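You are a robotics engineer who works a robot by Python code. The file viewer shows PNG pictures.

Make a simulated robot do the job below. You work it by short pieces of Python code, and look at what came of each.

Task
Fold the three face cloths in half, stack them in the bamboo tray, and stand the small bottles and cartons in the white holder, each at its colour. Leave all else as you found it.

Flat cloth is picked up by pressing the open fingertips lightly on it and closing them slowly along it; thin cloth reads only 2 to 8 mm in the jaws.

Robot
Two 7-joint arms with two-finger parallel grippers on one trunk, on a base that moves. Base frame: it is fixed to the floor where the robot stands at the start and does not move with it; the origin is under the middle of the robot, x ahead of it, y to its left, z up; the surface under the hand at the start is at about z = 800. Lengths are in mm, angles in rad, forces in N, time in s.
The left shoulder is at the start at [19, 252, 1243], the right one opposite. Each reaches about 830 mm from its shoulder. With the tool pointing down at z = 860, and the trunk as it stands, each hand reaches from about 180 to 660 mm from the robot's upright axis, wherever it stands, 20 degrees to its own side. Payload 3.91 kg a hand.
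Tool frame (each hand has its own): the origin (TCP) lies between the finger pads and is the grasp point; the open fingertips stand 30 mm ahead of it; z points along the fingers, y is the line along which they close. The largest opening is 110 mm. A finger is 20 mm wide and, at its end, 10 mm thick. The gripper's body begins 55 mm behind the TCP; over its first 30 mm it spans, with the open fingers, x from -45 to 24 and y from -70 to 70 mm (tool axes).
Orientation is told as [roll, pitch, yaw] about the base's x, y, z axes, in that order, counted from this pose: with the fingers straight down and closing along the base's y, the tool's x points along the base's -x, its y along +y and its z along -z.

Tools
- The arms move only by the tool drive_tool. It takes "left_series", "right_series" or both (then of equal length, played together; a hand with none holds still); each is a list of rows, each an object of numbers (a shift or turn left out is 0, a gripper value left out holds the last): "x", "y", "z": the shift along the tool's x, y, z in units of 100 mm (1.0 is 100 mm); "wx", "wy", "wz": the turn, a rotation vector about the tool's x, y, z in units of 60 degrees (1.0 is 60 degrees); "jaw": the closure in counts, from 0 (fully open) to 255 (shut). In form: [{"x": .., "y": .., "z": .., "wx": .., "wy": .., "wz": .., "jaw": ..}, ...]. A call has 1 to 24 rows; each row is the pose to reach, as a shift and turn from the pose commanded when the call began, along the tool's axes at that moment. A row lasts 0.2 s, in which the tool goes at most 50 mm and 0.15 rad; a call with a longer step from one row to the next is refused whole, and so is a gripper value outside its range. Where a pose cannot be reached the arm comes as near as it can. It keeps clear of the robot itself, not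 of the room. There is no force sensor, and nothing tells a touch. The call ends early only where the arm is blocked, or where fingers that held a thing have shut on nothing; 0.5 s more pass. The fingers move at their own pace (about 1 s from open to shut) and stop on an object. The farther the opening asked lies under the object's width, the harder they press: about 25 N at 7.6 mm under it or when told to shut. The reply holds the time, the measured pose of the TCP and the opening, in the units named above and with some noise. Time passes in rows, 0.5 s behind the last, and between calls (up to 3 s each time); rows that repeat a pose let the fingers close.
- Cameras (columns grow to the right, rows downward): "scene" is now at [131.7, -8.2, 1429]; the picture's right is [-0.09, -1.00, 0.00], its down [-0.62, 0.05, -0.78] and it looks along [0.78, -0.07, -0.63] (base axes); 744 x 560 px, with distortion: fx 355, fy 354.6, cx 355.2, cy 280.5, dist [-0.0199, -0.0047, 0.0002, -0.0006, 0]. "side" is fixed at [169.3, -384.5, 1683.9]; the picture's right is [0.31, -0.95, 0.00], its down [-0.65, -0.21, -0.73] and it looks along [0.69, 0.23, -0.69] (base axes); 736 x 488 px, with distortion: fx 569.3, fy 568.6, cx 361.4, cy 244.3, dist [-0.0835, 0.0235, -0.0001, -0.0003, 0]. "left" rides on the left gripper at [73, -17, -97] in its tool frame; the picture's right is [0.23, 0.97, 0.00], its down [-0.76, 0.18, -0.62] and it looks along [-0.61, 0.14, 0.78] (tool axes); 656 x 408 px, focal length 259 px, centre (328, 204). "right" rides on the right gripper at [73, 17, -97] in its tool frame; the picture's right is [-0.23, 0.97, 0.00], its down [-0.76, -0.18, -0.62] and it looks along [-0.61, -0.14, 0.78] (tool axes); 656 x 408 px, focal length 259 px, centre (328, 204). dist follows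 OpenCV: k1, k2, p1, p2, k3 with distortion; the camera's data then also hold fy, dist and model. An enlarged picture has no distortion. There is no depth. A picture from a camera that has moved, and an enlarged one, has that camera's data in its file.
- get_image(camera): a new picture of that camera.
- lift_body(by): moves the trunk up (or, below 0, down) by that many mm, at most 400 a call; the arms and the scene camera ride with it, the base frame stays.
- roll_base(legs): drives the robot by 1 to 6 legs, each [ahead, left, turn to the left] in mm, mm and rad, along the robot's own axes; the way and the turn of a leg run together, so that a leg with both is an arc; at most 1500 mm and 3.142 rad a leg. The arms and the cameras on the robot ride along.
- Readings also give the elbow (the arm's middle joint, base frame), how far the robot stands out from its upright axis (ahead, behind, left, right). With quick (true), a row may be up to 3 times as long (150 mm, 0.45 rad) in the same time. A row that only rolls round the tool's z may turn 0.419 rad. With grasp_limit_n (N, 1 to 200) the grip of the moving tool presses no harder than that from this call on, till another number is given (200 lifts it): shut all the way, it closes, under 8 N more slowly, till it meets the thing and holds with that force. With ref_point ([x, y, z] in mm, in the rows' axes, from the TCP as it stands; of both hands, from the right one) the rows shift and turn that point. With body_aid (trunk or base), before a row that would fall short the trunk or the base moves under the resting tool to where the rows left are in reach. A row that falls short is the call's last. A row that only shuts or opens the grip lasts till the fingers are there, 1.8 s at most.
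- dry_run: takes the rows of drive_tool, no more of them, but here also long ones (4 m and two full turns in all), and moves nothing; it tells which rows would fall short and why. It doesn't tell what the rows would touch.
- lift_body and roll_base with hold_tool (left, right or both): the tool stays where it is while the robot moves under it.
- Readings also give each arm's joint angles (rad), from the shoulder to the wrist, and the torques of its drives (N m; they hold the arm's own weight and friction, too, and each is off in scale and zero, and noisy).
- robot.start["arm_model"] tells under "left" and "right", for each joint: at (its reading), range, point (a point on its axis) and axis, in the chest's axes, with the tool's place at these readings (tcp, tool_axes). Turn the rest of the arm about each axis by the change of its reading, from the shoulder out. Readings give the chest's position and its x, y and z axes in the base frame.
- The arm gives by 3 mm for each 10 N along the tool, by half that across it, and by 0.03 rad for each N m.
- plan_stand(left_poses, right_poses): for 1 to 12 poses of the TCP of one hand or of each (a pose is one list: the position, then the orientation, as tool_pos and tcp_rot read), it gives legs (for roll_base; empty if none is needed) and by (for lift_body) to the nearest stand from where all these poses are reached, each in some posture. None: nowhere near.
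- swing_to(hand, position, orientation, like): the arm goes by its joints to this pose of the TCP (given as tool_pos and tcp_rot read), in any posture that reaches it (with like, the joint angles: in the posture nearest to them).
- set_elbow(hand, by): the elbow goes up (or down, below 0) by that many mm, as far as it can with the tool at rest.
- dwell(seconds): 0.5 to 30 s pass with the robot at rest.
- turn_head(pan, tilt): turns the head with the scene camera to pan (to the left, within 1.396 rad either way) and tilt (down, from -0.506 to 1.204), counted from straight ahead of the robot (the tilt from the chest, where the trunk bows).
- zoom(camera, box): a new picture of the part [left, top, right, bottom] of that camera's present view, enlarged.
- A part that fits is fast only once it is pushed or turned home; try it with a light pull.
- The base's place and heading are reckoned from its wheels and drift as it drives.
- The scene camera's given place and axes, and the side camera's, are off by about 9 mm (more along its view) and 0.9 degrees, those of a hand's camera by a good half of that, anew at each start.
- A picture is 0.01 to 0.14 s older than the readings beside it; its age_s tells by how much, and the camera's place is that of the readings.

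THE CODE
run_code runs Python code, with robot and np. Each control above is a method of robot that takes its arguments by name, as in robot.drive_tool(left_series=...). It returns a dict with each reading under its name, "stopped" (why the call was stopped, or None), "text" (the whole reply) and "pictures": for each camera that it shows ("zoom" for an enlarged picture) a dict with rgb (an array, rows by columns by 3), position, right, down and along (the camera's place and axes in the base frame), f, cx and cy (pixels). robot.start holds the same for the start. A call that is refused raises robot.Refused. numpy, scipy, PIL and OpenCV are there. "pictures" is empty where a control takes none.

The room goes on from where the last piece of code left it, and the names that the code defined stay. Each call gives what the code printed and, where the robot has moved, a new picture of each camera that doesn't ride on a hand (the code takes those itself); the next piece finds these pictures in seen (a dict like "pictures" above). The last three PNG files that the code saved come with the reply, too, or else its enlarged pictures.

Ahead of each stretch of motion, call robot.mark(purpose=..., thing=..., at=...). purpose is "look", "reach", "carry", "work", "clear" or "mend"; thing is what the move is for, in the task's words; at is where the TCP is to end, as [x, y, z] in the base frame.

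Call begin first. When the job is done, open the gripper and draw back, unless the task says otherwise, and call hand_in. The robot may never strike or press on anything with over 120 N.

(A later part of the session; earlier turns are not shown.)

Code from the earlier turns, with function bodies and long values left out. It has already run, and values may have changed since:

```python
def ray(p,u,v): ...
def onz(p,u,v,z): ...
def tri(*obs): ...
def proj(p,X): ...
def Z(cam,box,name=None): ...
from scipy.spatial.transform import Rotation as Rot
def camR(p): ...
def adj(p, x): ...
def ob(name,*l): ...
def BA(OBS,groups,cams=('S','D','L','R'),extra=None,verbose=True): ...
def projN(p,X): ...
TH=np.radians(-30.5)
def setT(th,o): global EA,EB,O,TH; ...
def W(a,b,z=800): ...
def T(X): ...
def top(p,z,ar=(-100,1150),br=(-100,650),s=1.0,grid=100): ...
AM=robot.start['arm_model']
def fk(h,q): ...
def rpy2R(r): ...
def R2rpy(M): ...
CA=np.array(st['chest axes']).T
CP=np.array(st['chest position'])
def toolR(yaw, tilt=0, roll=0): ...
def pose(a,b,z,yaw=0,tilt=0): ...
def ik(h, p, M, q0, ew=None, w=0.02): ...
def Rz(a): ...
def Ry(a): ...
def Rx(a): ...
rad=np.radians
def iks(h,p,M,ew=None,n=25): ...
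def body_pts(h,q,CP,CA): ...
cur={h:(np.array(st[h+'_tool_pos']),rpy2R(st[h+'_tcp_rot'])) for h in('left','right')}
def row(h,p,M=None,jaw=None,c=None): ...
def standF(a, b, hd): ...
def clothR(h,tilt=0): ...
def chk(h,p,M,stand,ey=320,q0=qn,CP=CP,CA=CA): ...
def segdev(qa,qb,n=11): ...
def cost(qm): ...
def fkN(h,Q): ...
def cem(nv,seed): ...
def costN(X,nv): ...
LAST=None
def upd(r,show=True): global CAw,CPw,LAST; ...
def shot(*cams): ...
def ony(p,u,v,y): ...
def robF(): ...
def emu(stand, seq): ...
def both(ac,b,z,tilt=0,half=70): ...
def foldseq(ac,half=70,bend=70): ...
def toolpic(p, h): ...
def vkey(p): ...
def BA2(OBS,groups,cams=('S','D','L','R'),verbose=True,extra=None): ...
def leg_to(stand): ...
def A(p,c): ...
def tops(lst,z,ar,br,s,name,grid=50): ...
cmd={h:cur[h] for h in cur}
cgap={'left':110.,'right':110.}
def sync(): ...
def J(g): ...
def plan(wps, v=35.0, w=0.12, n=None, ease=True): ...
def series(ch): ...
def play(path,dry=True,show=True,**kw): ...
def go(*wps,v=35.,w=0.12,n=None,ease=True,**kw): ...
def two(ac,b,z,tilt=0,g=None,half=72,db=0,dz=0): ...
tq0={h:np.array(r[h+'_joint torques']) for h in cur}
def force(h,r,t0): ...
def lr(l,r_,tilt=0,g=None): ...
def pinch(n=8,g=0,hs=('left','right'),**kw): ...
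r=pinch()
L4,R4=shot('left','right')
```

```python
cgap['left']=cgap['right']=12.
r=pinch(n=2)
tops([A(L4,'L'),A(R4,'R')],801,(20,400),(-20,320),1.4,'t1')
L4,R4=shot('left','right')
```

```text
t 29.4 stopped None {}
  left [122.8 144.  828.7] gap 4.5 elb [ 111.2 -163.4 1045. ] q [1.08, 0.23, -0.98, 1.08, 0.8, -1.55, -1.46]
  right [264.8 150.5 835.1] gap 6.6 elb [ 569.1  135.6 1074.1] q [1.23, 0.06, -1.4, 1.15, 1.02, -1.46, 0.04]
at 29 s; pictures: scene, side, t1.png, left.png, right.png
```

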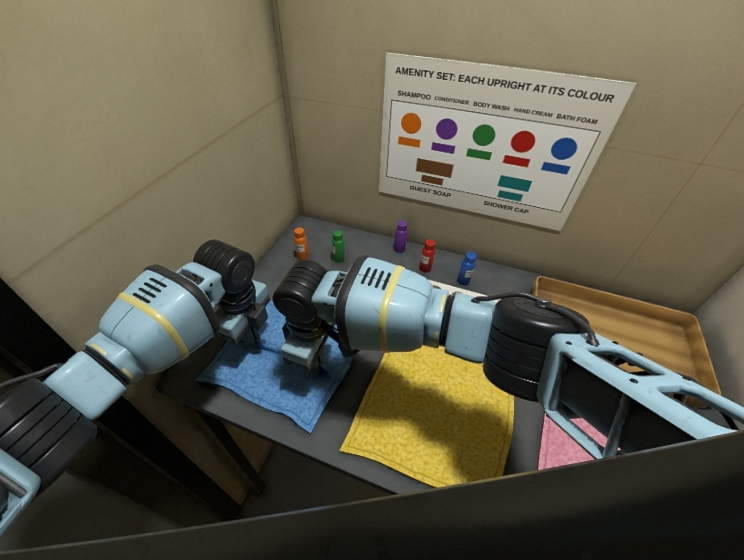

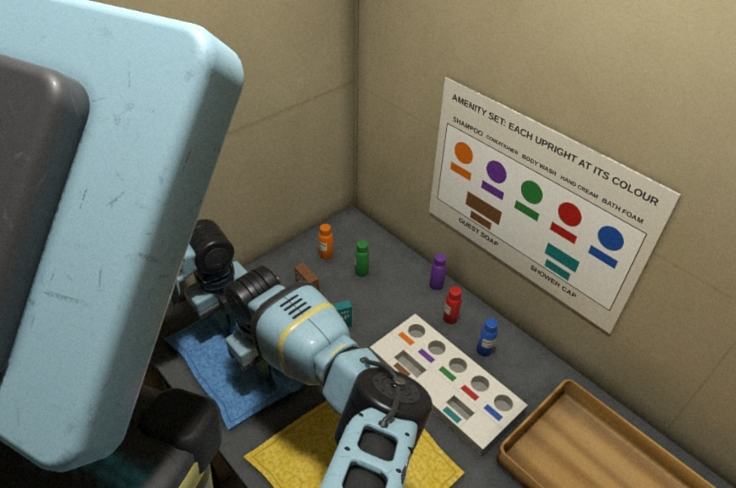

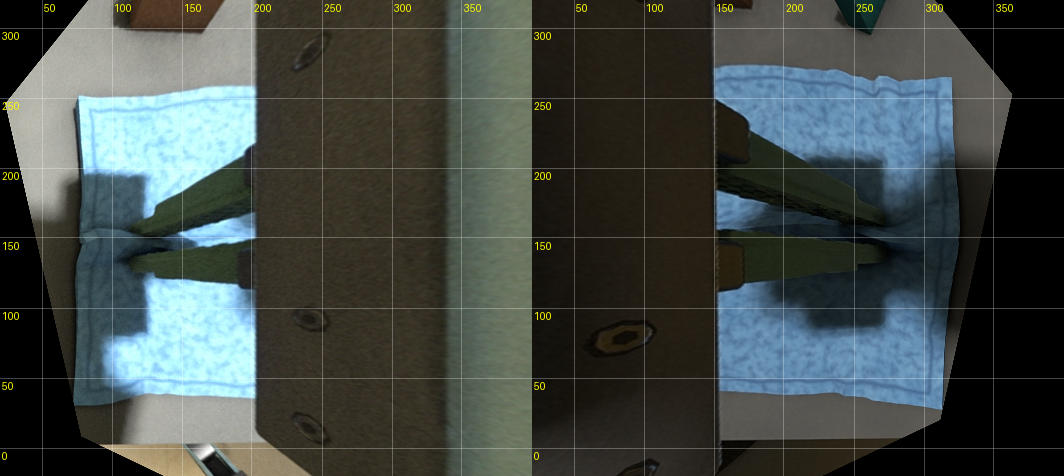

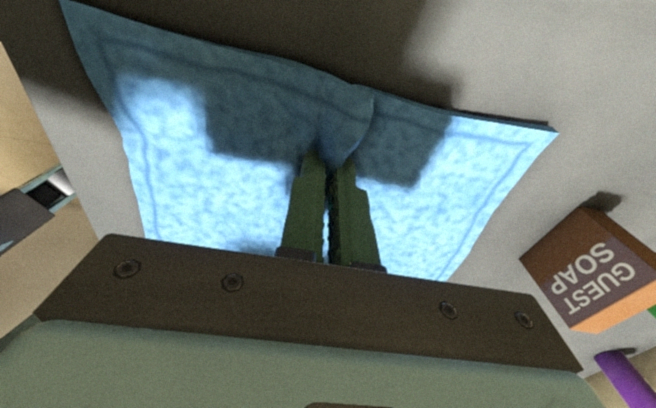

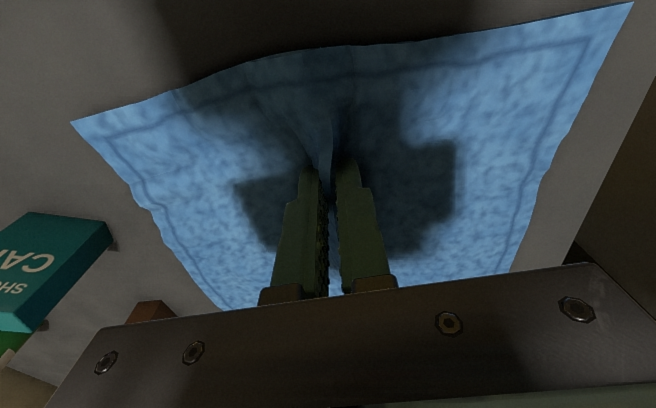

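```python
def tw(ac,b,z,tilt=0,g=None,half=71):return two(ac,b,z,tilt,g,half,db=3.3,dz=3.2)
robot.mark(purpose='work',thing='blue face cloth',at=W(193,195,968).tolist())
r=go(tw(193.8,147.3,880),tw(193.8,160,935,3),tw(193.8,195,968,8),v=18)
L5,R5=shot('left','right');zs=Z('scene',[160,230,420,450],'z1')
```

```text
t 31.9 stopped None {}
  left [123.  192.5 963.9] gap 4.4 elb [  97.8 -136.2 1094.8] q [1.25, 0.22, -0.89, 1.19, 0.85, -1.68, -1.42]
  right [265.2 198.4 970.4] gap 4.3 elb [ 573.6  173.1 1141. ] q [1.44, 0.13, -1.34, 1.31, 1.06, -1.67, 0.08]
at 32 s; pictures: scene, side, left.png, right.png, z1.png
```

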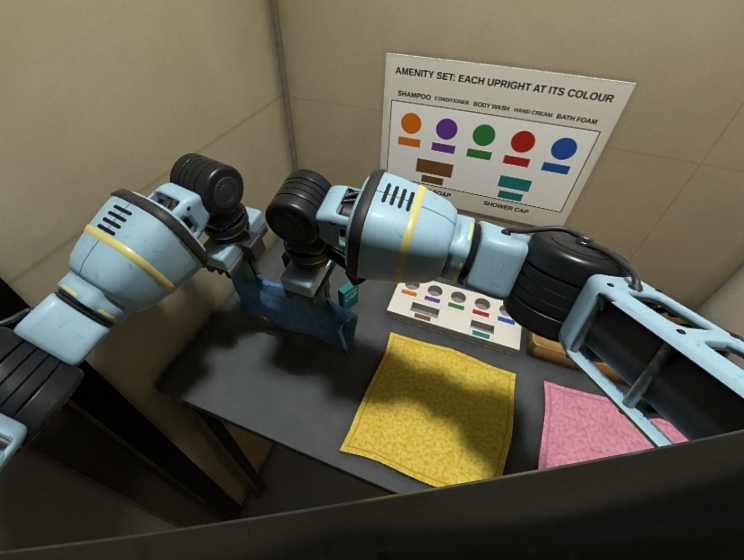

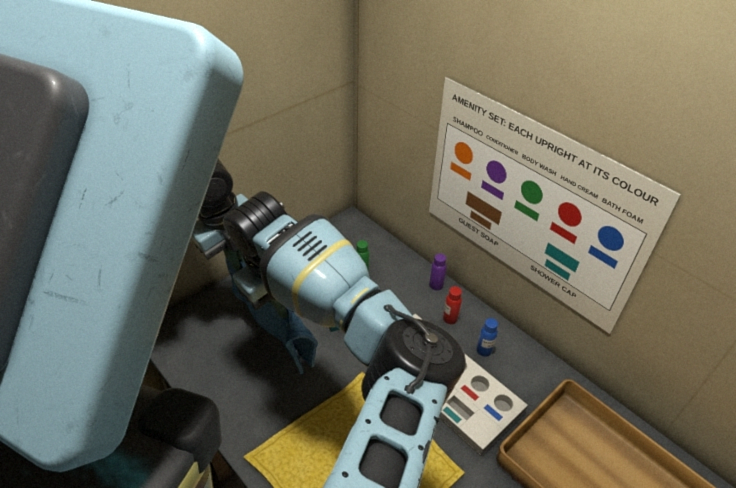

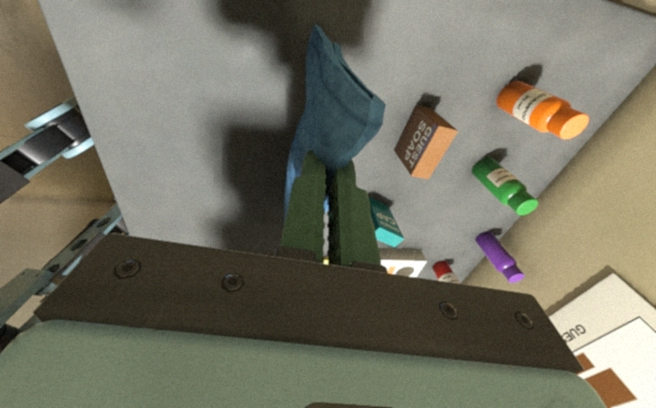

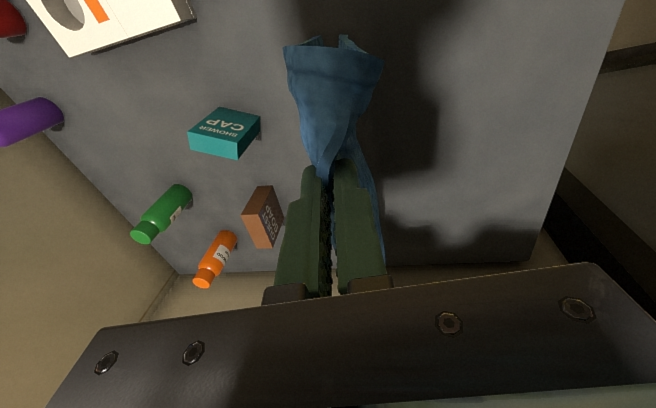

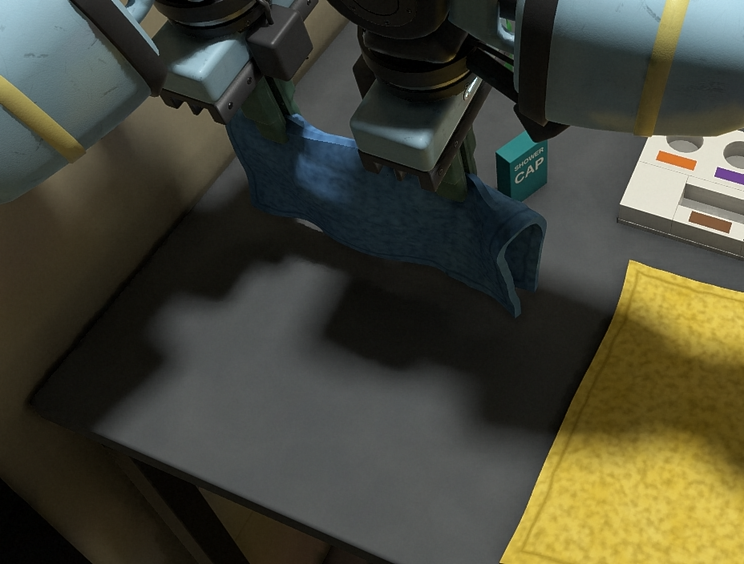

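```python
def tp(ac,bt,zt,tilt=0,g=None,half=71):
    return tw(ac,bt-30*np.sin(rad(tilt)),zt+30*np.cos(rad(tilt)),tilt,g,half)
robot.mark(purpose='work',thing='blue face cloth',at=W(193,45,836).tolist())
r=go(tp(193.8,160,912,16),tp(193.8,105,862,29),tp(193.8,62,815,40),v=16)
L6,R6=shot('left','right');zs=Z('scene',[160,270,420,470],'z1')
```

```text
t 35.6 stopped None {}
  left [122.9  39.3 833.9] gap 4.3 elb [  63.2 -385.1  999.1] q [0.51, 0.73, -0.78, 1.9, 0.51, -0.9, -1.24]
  right [264.7  45.6 840.2] gap 4.3 elb [ 516.3   85.  1065.2] q [1.22, -0.16, -1.82, 1.41, 0.49, -1.79, 0.65]
at 36 s; pictures: scene, side, left.png, right.png, z1.png
```

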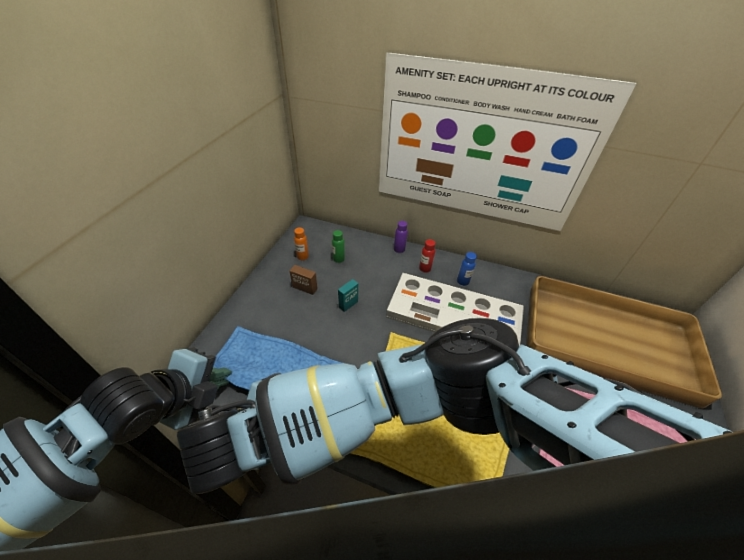

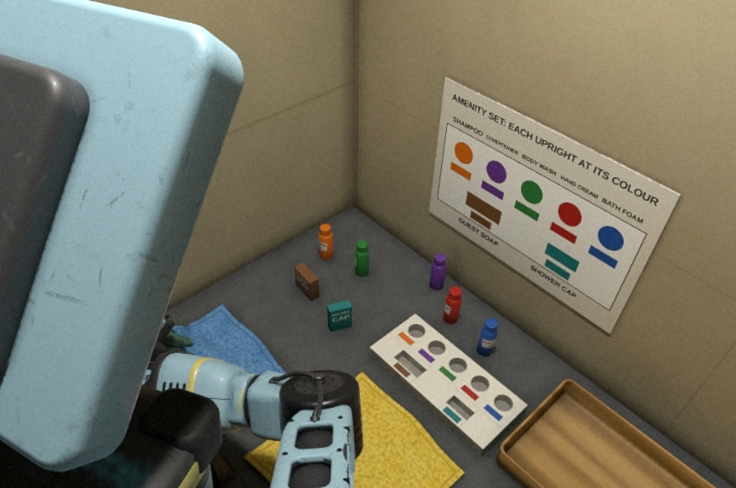

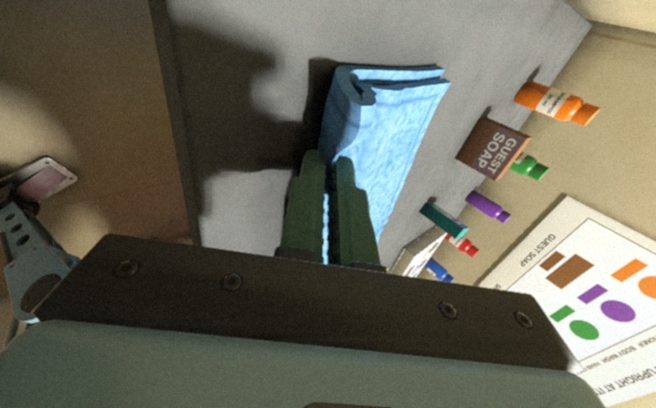

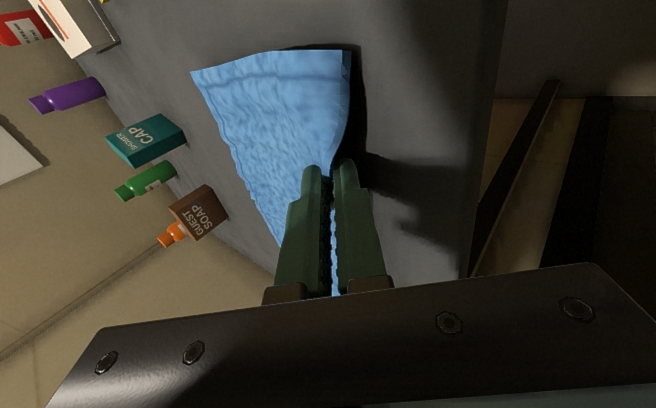

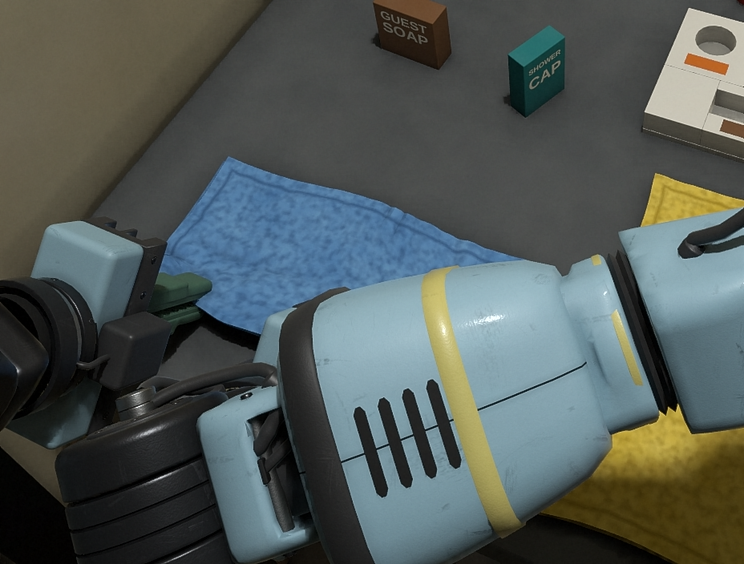

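```python
def simq(h,path,q=None,CPx=None,CAx=None):
    q=np.array(LAST[h+'_joint angles'] if q is None else q,float);lo,hi=np.array(AM[h]['range']).T;out=[]
    CPx=CPw if CPx is None else CPx;CAx=CAw if CAx is None else CAx
    for s in path:
        p=CAx.T@(s[h][0]-CPx);M=CAx.T@s[h][1]
        for it in range(6):
            pp,MM,pts,ax=fk(h,q);e=np.r_[(p-pp)/1000,Rot.from_matrix(M@MM.T).as_rotvec()*.3]
            Jm=np.r_[np.cross(ax,pp-pts).T/1000,ax.T*.3];wv=np.ones(7)
            dq=Jm.T@np.linalg.solve(Jm@Jm.T+1e-5*np.eye(6),e)
            bad=((q+dq<lo+.03)&(dq<0))|((q+dq>hi-.03)&(dq>0))
            if bad.any():
                Jm=Jm*~bad;dq=Jm.T@np.linalg.solve(Jm@Jm.T+1e-5*np.eye(6),e)
            q=np.clip(q+dq*min(1,.3/np.abs(dq).max()),lo+.02,hi-.02)
        out.append((q.copy(),CPx+CAx@fk(h,q)[2][3],np.linalg.norm(e[:3])*1000))
    return out
sv=dict(cmd);s0=tw(193.8,195,968,8)
for h in cmd:cmd[h]=s0[h][:2]
pth=plan([tp(193.8,160,912,16),tp(193.8,105,862,29),tp(193.8,62,815,40)],16);cmd.update(sv)
for h,q in(('left',[1.25,0.22,-0.89,1.19,0.85,-1.68,-1.42]),('right',[1.44,0.13,-1.34,1.31,1.06,-1.67,0.08])):
    o=simq(h,pth,q)[-1];print(o[0].round(2).tolist(),T(o[1]))
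print(LAST['stands out'])
def rel(stand,wp):
    # waypoint given for another stand -> same robot-relative pose at the present stand
    Rr,t=standF(*stand);R0_,t0=robF();Am=R0_@Rr.T
    return {h:(Am@(e[0]-t)+t0,Am@e[1])+tuple(e[2:]) for h,e in wp.items()}
def elb(path):
    for h in path[0]:
        o=simq(h,path);E=np.array([T(x[1]) for x in o]);print(h,'elbow a',E[:,0].min().round(),E[:,0].max().round(),'zmin',E[:,2].min().round(),'end',E[-1].round(),o[-1][0].round(2).tolist(),'err',round(max(x[2] for x in o),1))
sY=(495,-290,0)
wps=[tp(193.8,60,817,40,28),tp(193.8,44,834,35,34),tp(205,50,870,20,45),rel(sY,two(495,140,900,0,55))]
pth=plan(wps,25);elb(pth);print(len(pth))
```

```text
[0.51, 0.73, -0.78, 1.91, 0.51, -0.91, -1.24] [  63.2 -385.   998.9]
[1.22, -0.16, -1.82, 1.41, 0.5, -1.79, 0.65] [ 515.6   84.9 1066.2]
[490.0, 280.0, 540.0, 320.0]
left elbow a 43.0 132.0 zmin 1001.0 end [ 132. -192. 1004.] [0.91, 0.21, -0.88, 1.65, 0.7, -1.93, -0.61] err 0.0
right elbow a 515.0 669.0 zmin 1066.0 end [ 669.  191. 1103.] [1.31, 0.41, -1.42, 1.67, 1.14, -1.57, -0.33] err 0.0
11
at 36 s; pictures: none, as the robot has not moved
```

```python
wps=[tp(193.8,61,816,39,30),tp(193.8,46,826,26,36),tp(200,48,865,10,45),rel(sY,two(495,140,900,0,55))]
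pth=plan(wps,25);elb(pth);print(len(pth))
pth=[{h:(cmd[h][0],cmd[h][1],18) for h in cmd},{h:(cmd[h][0],cmd[h][1],28) for h in cmd}]
cgap.update(left=28,right=28);pth+=plan(wps[1:],25);elb(pth)
robot.mark(purpose='clear',thing='blue face cloth',at=wps[-1]['left'][0].tolist())
r=play(pth)
L7,R7=shot('left','right');zs=Z('scene',[160,270,420,470],'z1')
```

```text
left elbow a 46.0 130.0 zmin 1000.0 end [ 130. -192. 1006.] [0.92, 0.22, -0.89, 1.65, 0.71, -1.92, -0.6] err 0.0
right elbow a 518.0 669.0 zmin 1065.0 end [ 669.  191. 1102.] [1.3, 0.41, -1.41, 1.67, 1.14, -1.57, -0.34] err 0.0
13
left elbow a 46.0 130.0 zmin 999.0 end [ 130. -192. 1006.] [0.92, 0.22, -0.89, 1.65, 0.71, -1.92, -0.6] err 0.0
right elbow a 516.0 669.0 zmin 1065.0 end [ 669.  191. 1102.] [1.3, 0.41, -1.41, 1.67, 1.14, -1.57, -0.34] err 0.0
t 39.2 stopped None {}
  left [237.8  85.4 898.5] gap 53.6 elb [ 101.  -185.3 1033.9] q [1.04, 0.29, -1.06, 1.65, 0.87, -1.81, -0.5]
  right [362.7 157.7 899.3] gap 53.3 elb [ 670.   190.4 1100.8] q [1.3, 0.41, -1.41, 1.68, 1.13, -1.57, -0.34]
at 39 s; pictures: scene, side, left.png, right.png, z1.png
```

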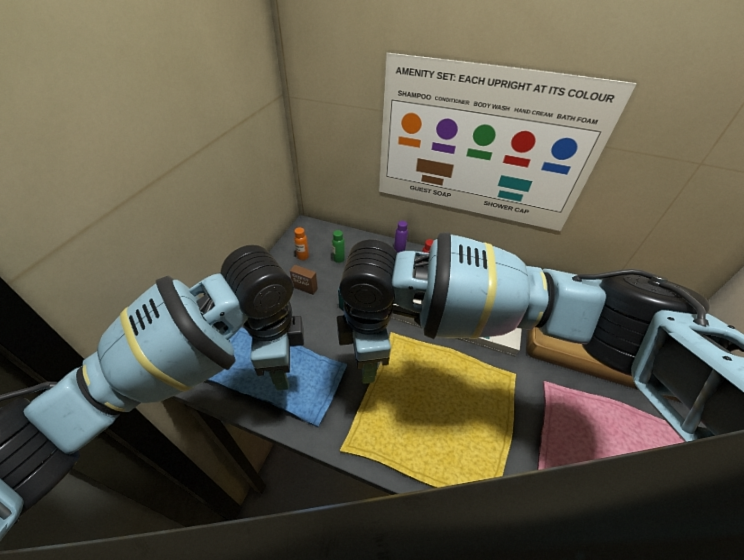

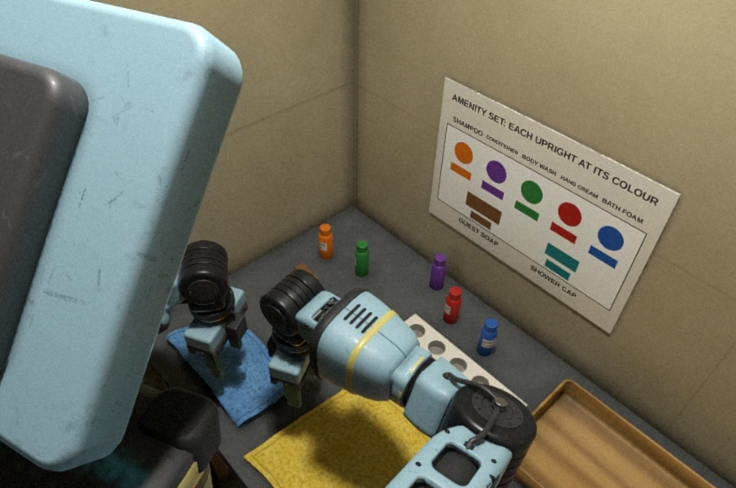

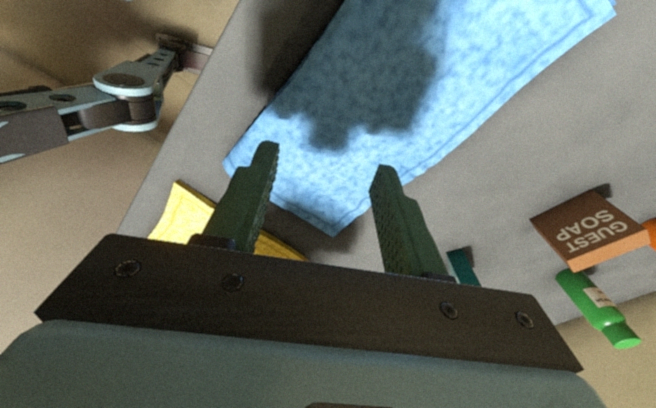

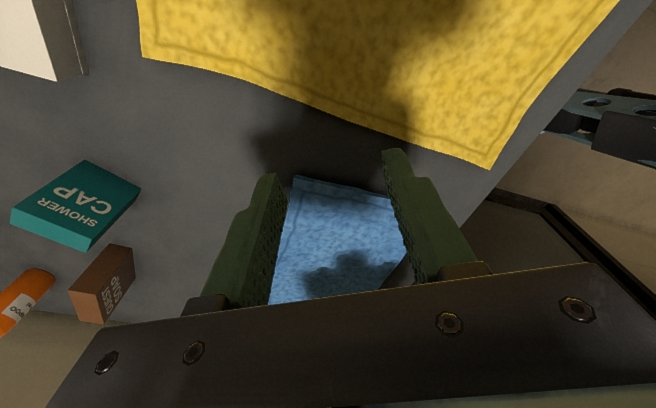

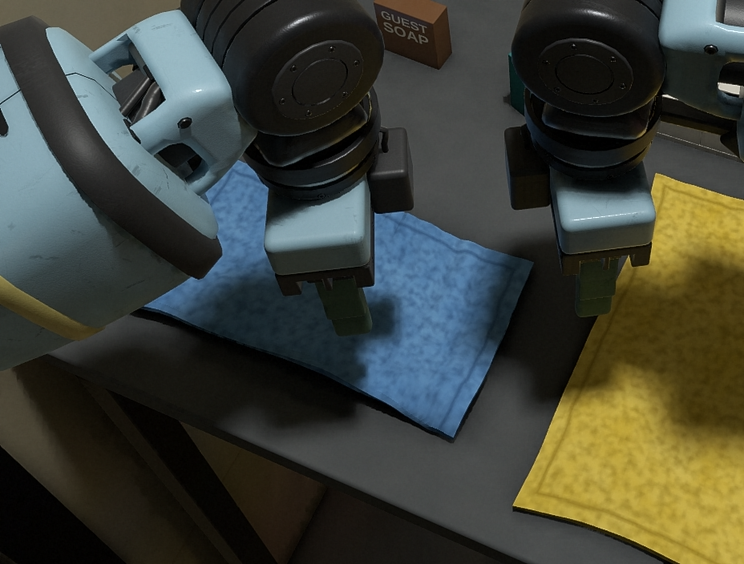

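```python
def simseq(stand,wps,qs=None,v=25,quiet=False):
    # simulate from the present (or given) joints, at another stand
    Rr,t=standF(*stand);CPx=t+Rr@CP;CAx=Rr@CA;sv=dict(cmd);qs=qs or {h:np.array(LAST[h+'_joint angles']) for h in cmd}
    for h in wps[0]:p,M,_,_=fk(h,qs[h]);cmd[h]=(CPx+CAx@p,CAx@M)
    pth=plan(wps,v);cmd.update(sv);out=dict(qs);info={}
    for h in wps[0]:
        o=simq(h,pth,qs[h],CPx,CAx);E=np.array([T(x[1]) for x in o]);Q=np.array([x[0] for x in o]);out[h]=Q[-1]
        info[h]=(E[:,0].min(),E[:,0].max(),max(x[2] for x in o))
        if not quiet:print(stand,h,'elb a',E[:,0].min().round(),E[:,0].max().round(),'z',E[:,2].min().round(),'q2min %.2f q4 %.2f..%.2f q6min %.2f'%(Q[:,1].min(),Q[:,3].min(),Q[:,3].max(),Q[:,5].min()),'err',round(info[h][2],1))
    return out,info
def foldwps(ac,bm,be,te=35):return [tw(ac,bm,846),tw(ac,bm,831),tw(ac,bm,880),tw(ac,bm+(be+133-bm)*.3,935,3),tw(ac,be+133,968,8),tp(ac,be+98,912,16),tp(ac,be+43,862,26),tp(ac,be,815,te),tp(ac,be-16,826,te-12),tp(ac,be-10,865,10)]
for stand in[(495,-290,0),(495,-330,0)]:
  for be in(62,110):simseq(stand,foldwps(495,152,be))
```

```text
(495, -290, 0) left elb a 117.0 176.0 z 983.0 q2min 0.28 q4 1.51..2.13 q6min -1.85 err 0.0
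(495, -290, 0) right elb a 832.0 874.0 z 1045.0 q2min 0.35 q4 1.49..2.13 q6min -1.63 err 0.0
(495, -290, 0) left elb a 123.0 191.0 z 990.0 q2min 0.23 q4 1.43..2.01 q6min -1.83 err 0.0
(495, -290, 0) right elb a 820.0 871.0 z 1055.0 q2min 0.31 q4 1.41..2.01 q6min -1.60 err 0.0
(495, -330, 0) left elb a 122.0 195.0 z 989.0 q2min 0.22 q4 1.32..2.03 q6min -1.80 err 0.0
(495, -330, 0) right elb a 811.0 872.0 z 1054.0 q2min 0.28 q4 1.31..2.03 q6min -1.58 err 0.0
(495, -330, 0) left elb a 130.0 213.0 z 996.0 q2min 0.17 q4 1.21..1.90 q6min -1.78 err 0.0
(495, -330, 0) right elb a 793.0 866.0 z 1062.0 q2min 0.23 q4 1.18..1.90 q6min -1.57 err 0.0
at 39 s; pictures: none, as the robot has not moved
```

```python
def drive(stand,**kw):
    d,dth=leg_to(stand);k=1 if abs(dth)<1e-3 else (dth/2)/np.sin(dth/2);v=Rz(-dth/2)@d*k
    R0_,t0=robF();old=dict(cmd)
    r=upd(robot.roll_base(legs=[[float(v[0]),float(v[1]),float(dth)]],**kw));sync()
    x=r['robot x, y, heading'];print('stand',T(x)[:2],round(np.degrees(x[2]-TH),1),r['stands out']);return r
robot.mark(purpose='reach',thing='yellow face cloth',at=W(423,140,900).tolist())
r=drive(sY)
L8,R8=shot('left','right');zs=Z('scene',[150,260,560,500])
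tops([A(zs,'S'),A(L8,'L'),A(R8,'R')],801,(320,680),(-20,360),1.4,'t1')
```

```text
t 41.4 stopped None {}
  left [419.6 138.8 898.6] gap 53.6 elb [ 166.9  -29.4 1034. ] q [1.04, 0.3, -1.06, 1.65, 0.87, -1.82, -0.5]
  right [564. 140. 899.] gap 53.3 elb [ 846.8   16.  1101. ] q [1.3, 0.41, -1.41, 1.67, 1.13, -1.57, -0.34]
stand [ 496.2 -292.5] 0.7 [490.0, 280.0, 400.0, 420.0]
at 41 s; pictures: scene, side, left.png, right.png, t1.png
```

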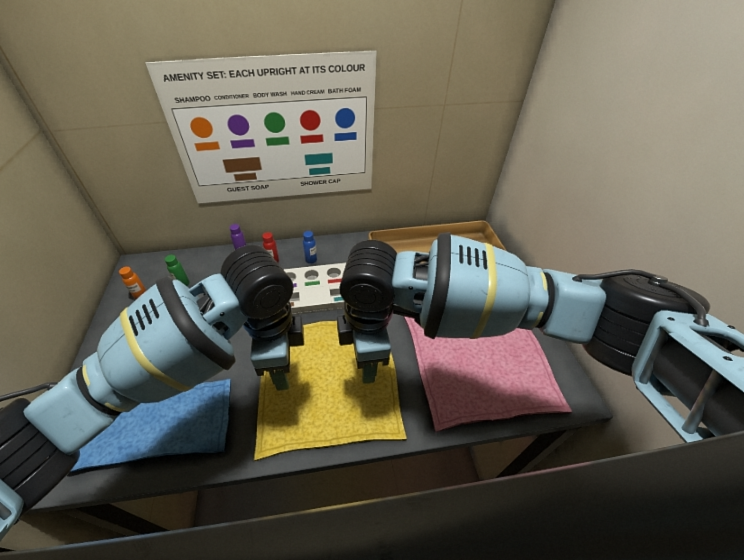

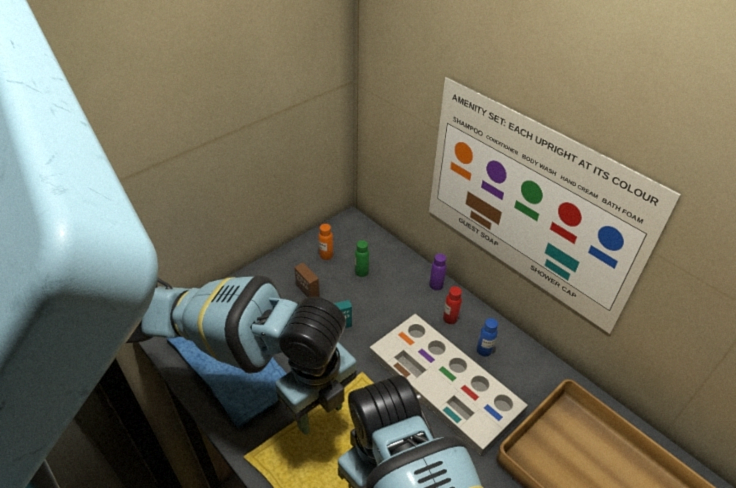

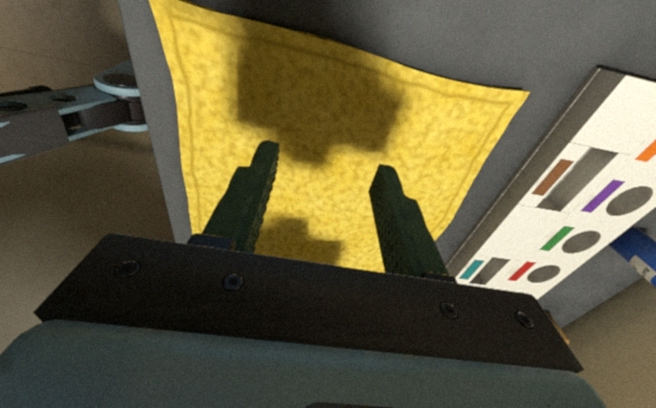

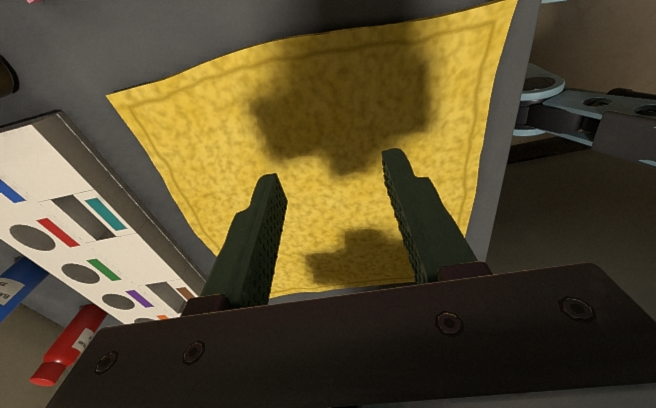

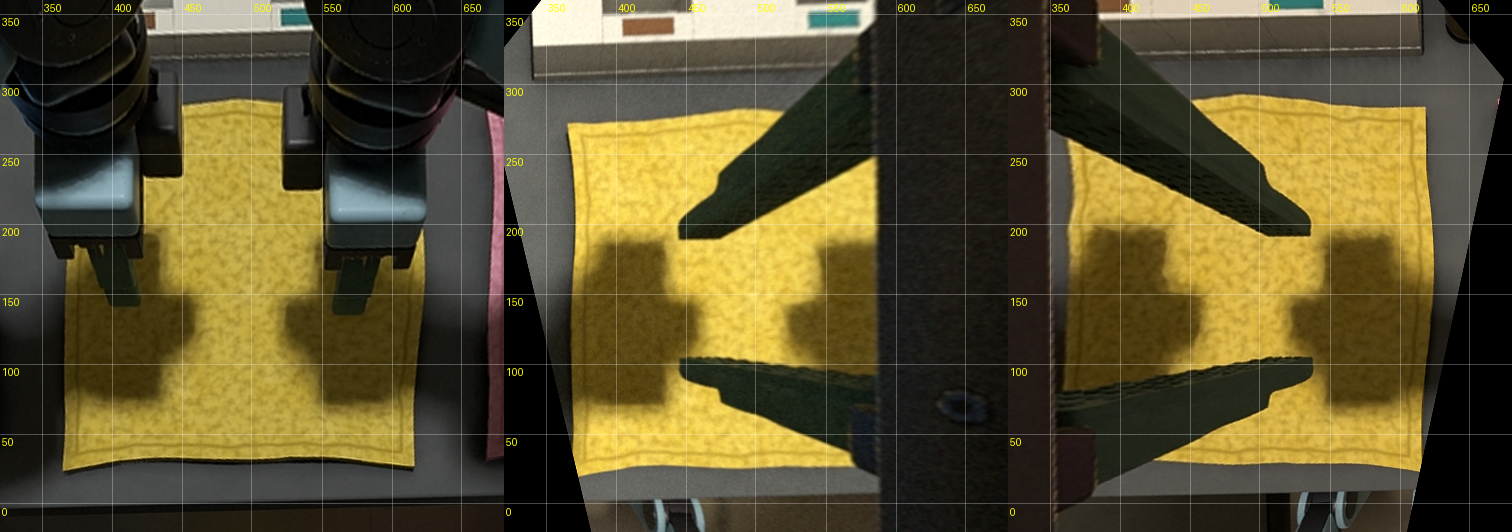

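```python
robot.mark(purpose='reach',thing='yellow face cloth',at=W(421,149,827).tolist())
r=go(tw(492,151.8,850,0,55),tw(492,151.8,829.3,0,55),v=14)
print({h:round(cur[h][0][2]-cmd[h][0][2],1) for h in cur},r['left_joint torques'],r['right_joint torques'])
L9,R9=shot('left','right')
tops([A(L9,'L'),A(R9,'R')],802,(320,680),(-20,360),1.4,'t1')
```

```text
t 43.0 stopped None {}
  left [421.3 148.4 828.9] gap 53.6 elb [ 178.1  -40.2 1018.2] q [0.98, 0.26, -1.12, 1.47, 0.79, -1.64, -0.59]
  right [562.9 154.3 834.8] gap 53.3 elb [ 829.5    8.2 1076.2] q [1.22, 0.36, -1.45, 1.49, 1.06, -1.44, -0.42]
{'left': np.float64(2.8), 'right': np.float64(2.3)} [13.52, -1.72, 3.6, 3.01, 0.1, 0.16, 0.07] [14.94, -2.88, 6.25, 4.04, -0.02, 0.4, -0.11]
at 43 s; pictures: scene, side, left.png, right.png, t1.png
```

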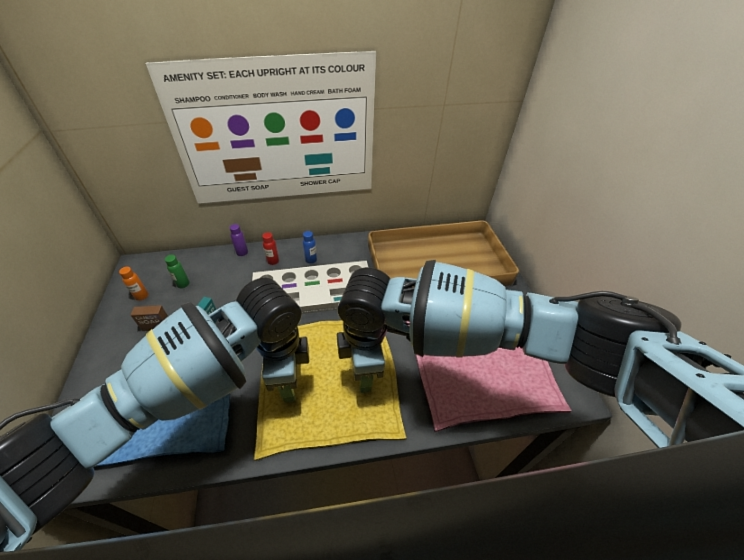

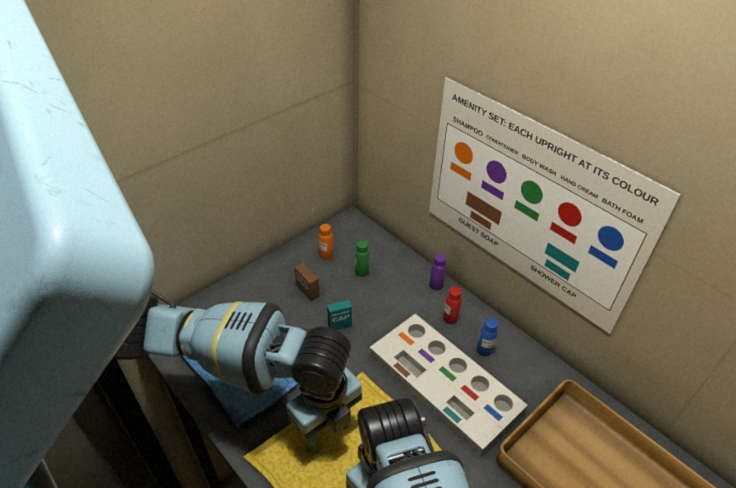

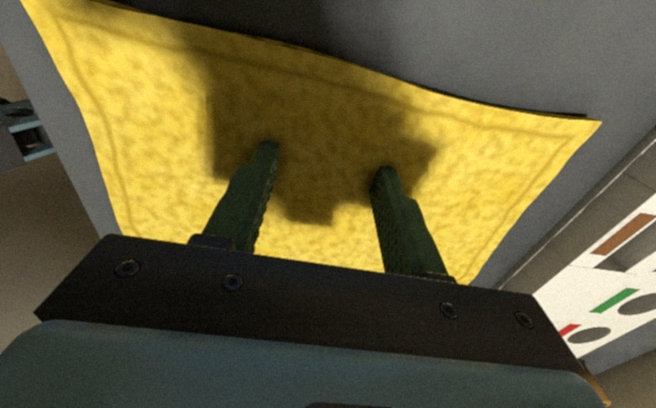

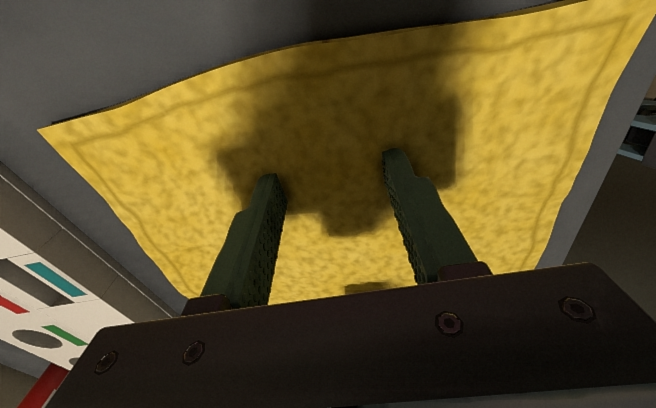

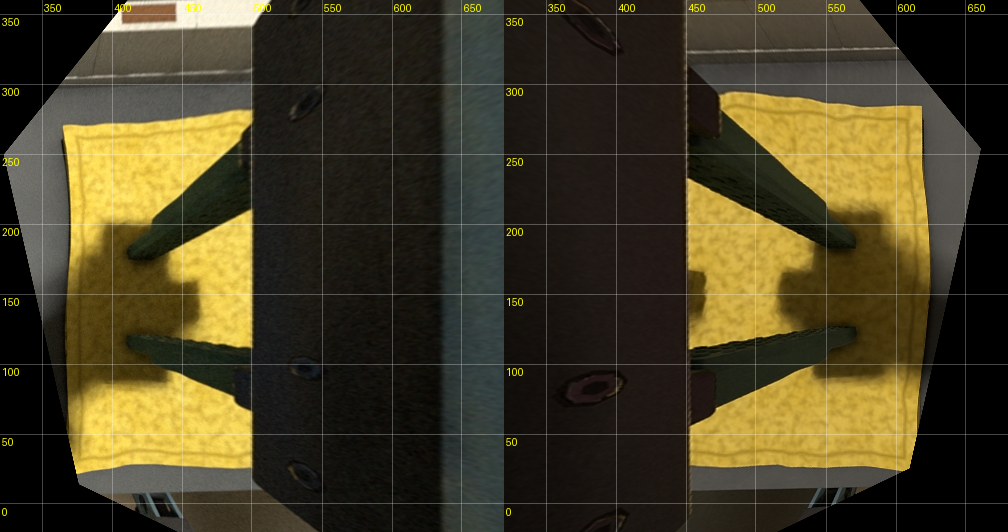

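```python
def pinch2(n=7,**kw):
    try:r=pinch(n=n,**kw)
    except RuntimeError:
        if 'left the tool' not in (LAST['stopped'] or ''):raise
        for h in cgap:cgap[h]=min(cgap[h],LAST[h+'_finger_gap'])
        r=pinch(n=1)
    return r
robot.mark(purpose='work',thing='yellow face cloth',at=cur['left'][0].tolist())
r=pinch2()
L9,R9=shot('left','right')
tops([A(L9,'L'),A(R9,'R')],802,(320,680),(-20,360),1.4,'t1')
```

```text
t 44.8 stopped stopped in row 2 (left hand): the held thing left the tool; the commanded pose is now the measured one {}
  left [421.8 148.5 829.5] gap 37.3 elb [ 178.9  -39.9 1017.9] q [0.98, 0.26, -1.12, 1.48, 0.79, -1.65, -0.59]
  right [562.5 155.  835.1] gap 39.9 elb [ 829.5    8.2 1076.2] q [1.22, 0.35, -1.45, 1.49, 1.06, -1.45, -0.42]
!! time: 44.8
left_tool_pos: [586.9, -192.8, 829.5]
left_tcp_rot: [-0.002, 0.002, -2.105]
left_finger_gap: 37.3
left_joint angles: [0.981, 0.262, -1.115, 1.475, 0.794, -1.649, -0.593]
left_joint torques: [16.07, -1.5, 4.89, 3.88, -0.05, 0.18, 0.12]
left_elbow: [547.8, 112.1, 1017.9]
right_tool_pos: [521.1, -317.3, 835.1]
right_tcp_rot: [0.002, -0.004, 1.037]
right_finger_gap: 39.9
right_joint angles: [1.22, 0.354, -1.449, 1.491, 1.061, -1.45, -0.417]
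right_joint torques: [17.28, -1.84, 6.51, 4.27, -0.36, 0.2, -0.1]
right_elbow: [259.0, -472.9, 1076.2]
left joints allow a turn about the tool's z of: [2.618, -3.491]
right joints allow a turn about the tool's z of: [4.189, -2.618]
trunk travel left (down, up): [-496.0, 19.0]
robot x, y, heading: [169.0, -33.0, -0.521]
stands out: [500.0, 280.0, 390.0, 410.0]
chest position: [168.8, -32.0, 1246.9]
chest axes: [[0.8525, -0.4814, -0.2039], [0.4917, 0.8708, 0.0], [0.1776, -0.1003, 0.979]]
head pan, tilt: [-0.15, 0.798]
stopped in row 2 (left hand): the held thing left the tool; the commanded pose is now the measured one
t 46.4 stopped None {}
  left [422.1 148.5 829.4] gap 4.5 elb [ 178.2  -40.2 1017.9] q [0.98, 0.26, -1.12, 1.48, 0.79, -1.65, -0.59]
  right [562.1 155.2 834.9] gap 4.7 elb [ 829.5    8.2 1076.2] q [1.22, 0.35, -1.45, 1.49, 1.06, -1.45, -0.42]
at 46 s; pictures: scene, side, left.png, right.png, t1.png
```

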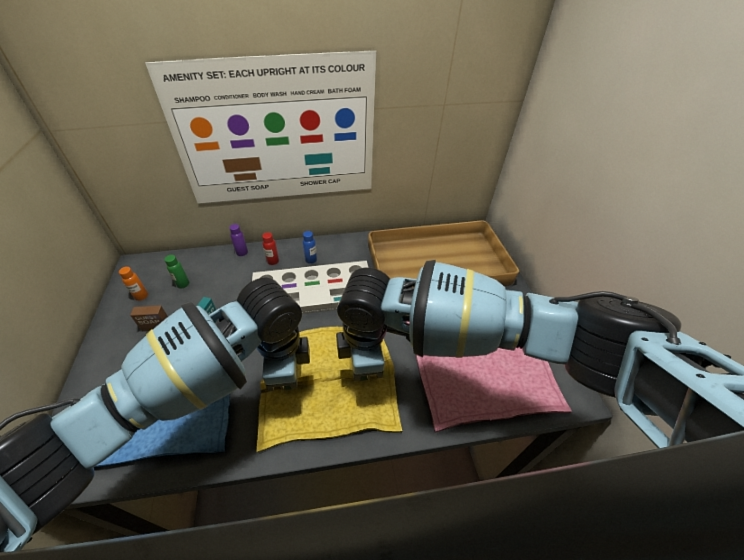

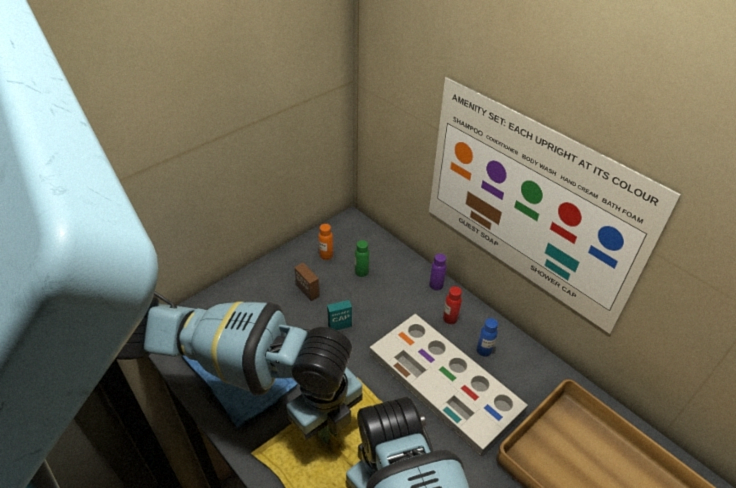

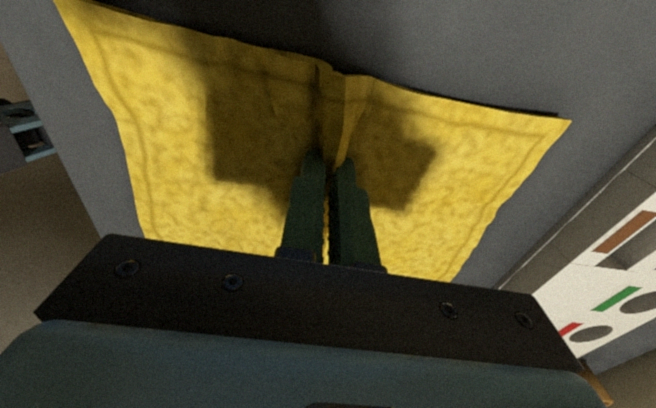

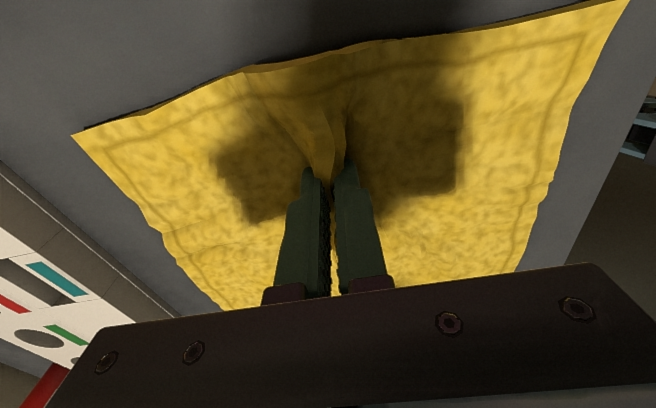

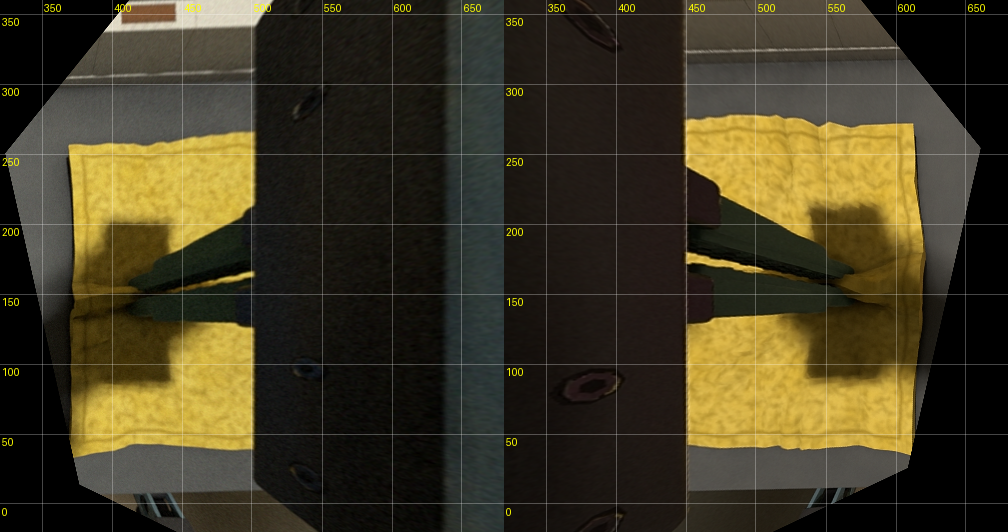

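```python
def liftlay(ac,bm,be,te=35):
    bt=be+133
    r=go(tw(ac,bm,880),tw(ac,bm+(bt-bm)*.3,935,3),tw(ac,bt,968,8),v=22)
    if min(r['left_finger_gap'],r['right_finger_gap'])<2:raise RuntimeError('lost')
    return go(tp(ac,be+98,912,16),tp(ac,be+43,862,26),tp(ac,be,814,te),v=17)
robot.mark(purpose='work',thing='yellow face cloth',at=W(421,80,836).tolist())
r=liftlay(492,151.8,100)
L9,R9=shot('left','right')
def relwps(ac,be,te=35):return [tp(ac,be-16,826,te-10,36),tp(ac,be-12,865,10,48)]
for sP in[(470,-250,-30),(450,-250,-30),(450,-260,-22),(480,-270,-25),(440,-220,-30)]:
    q,_=simseq((496,-292,0.7),relwps(492,100)+[rel(sP,tw(793,156,895))],quiet=True)
    q,_=simseq(sP,foldwps(793,156,125),q)
```

```text
t 48.9 stopped None {}
  left [421.5 230.3 964.5] gap 4.4 elb [ 191.1   10.5 1083.1] q [1.23, 0.22, -1.01, 1.43, 0.84, -1.77, -0.65]
  right [562.5 236.5 970.5] gap 4.5 elb [ 819.4   41.6 1142.8] q [1.44, 0.32, -1.33, 1.44, 1.12, -1.59, -0.5]
t 52.2 stopped None {}
  left [421.3  78.8 835.2] gap 4.4 elb [ 120.8 -103.   986. ] q [0.79, 0.45, -1.36, 2.0, 0.07, -1.54, -0.2]
  right [563.3  85.4 841.1] gap 4.5 elb [ 867.8  -24.9 1049. ] q [1.11, 0.48, -1.7, 2.02, 0.23, -1.52, 0.12]
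(470, -250, -30) left elb a 416.0 431.0 z 1009.0 q2min -0.07 q4 1.10..1.44 q6min -1.84 err 0.0
(470, -250, -30) right elb a 857.0 981.0 z 1083.0 q2min 0.07 q4 0.68..1.71 q6min -1.47 err 0.0
(450, -250, -30) left elb a 415.0 431.0 z 1017.0 q2min -0.13 q4 0.98..1.34 q6min -1.81 err 0.0
(450, -250, -30) right elb a 835.0 964.0 z 1086.0 q2min 0.06 q4 0.60..1.68 q6min -1.46 err 0.0
(450, -260, -22) left elb a 413.0 451.0 z 1032.0 q2min -0.32 q4 0.57..1.16 q6min -1.72 err 0.0
(450, -260, -22) right elb a 883.0 986.0 z 1098.0 q2min 0.33 q4 0.89..1.78 q6min -1.47 err 0.0
(480, -270, -25) left elb a 414.0 440.0 z 1015.0 q2min -0.12 q4 0.90..1.36 q6min -1.79 err 0.0
(480, -270, -25) right elb a 875.0 998.0 z 1086.0 q2min 0.16 q4 0.74..1.74 q6min -1.47 err 0.0
(440, -220, -30) left elb a 416.0 426.0 z 1017.0 q2min -0.19 q4 1.03..1.34 q6min -1.83 err 0.0
(440, -220, -30) right elb a 870.0 965.0 z 1090.0 q2min 0.23 q4 0.89..1.76 q6min -1.47 err 0.0
at 52 s; pictures: scene, side, left.png, right.png
```

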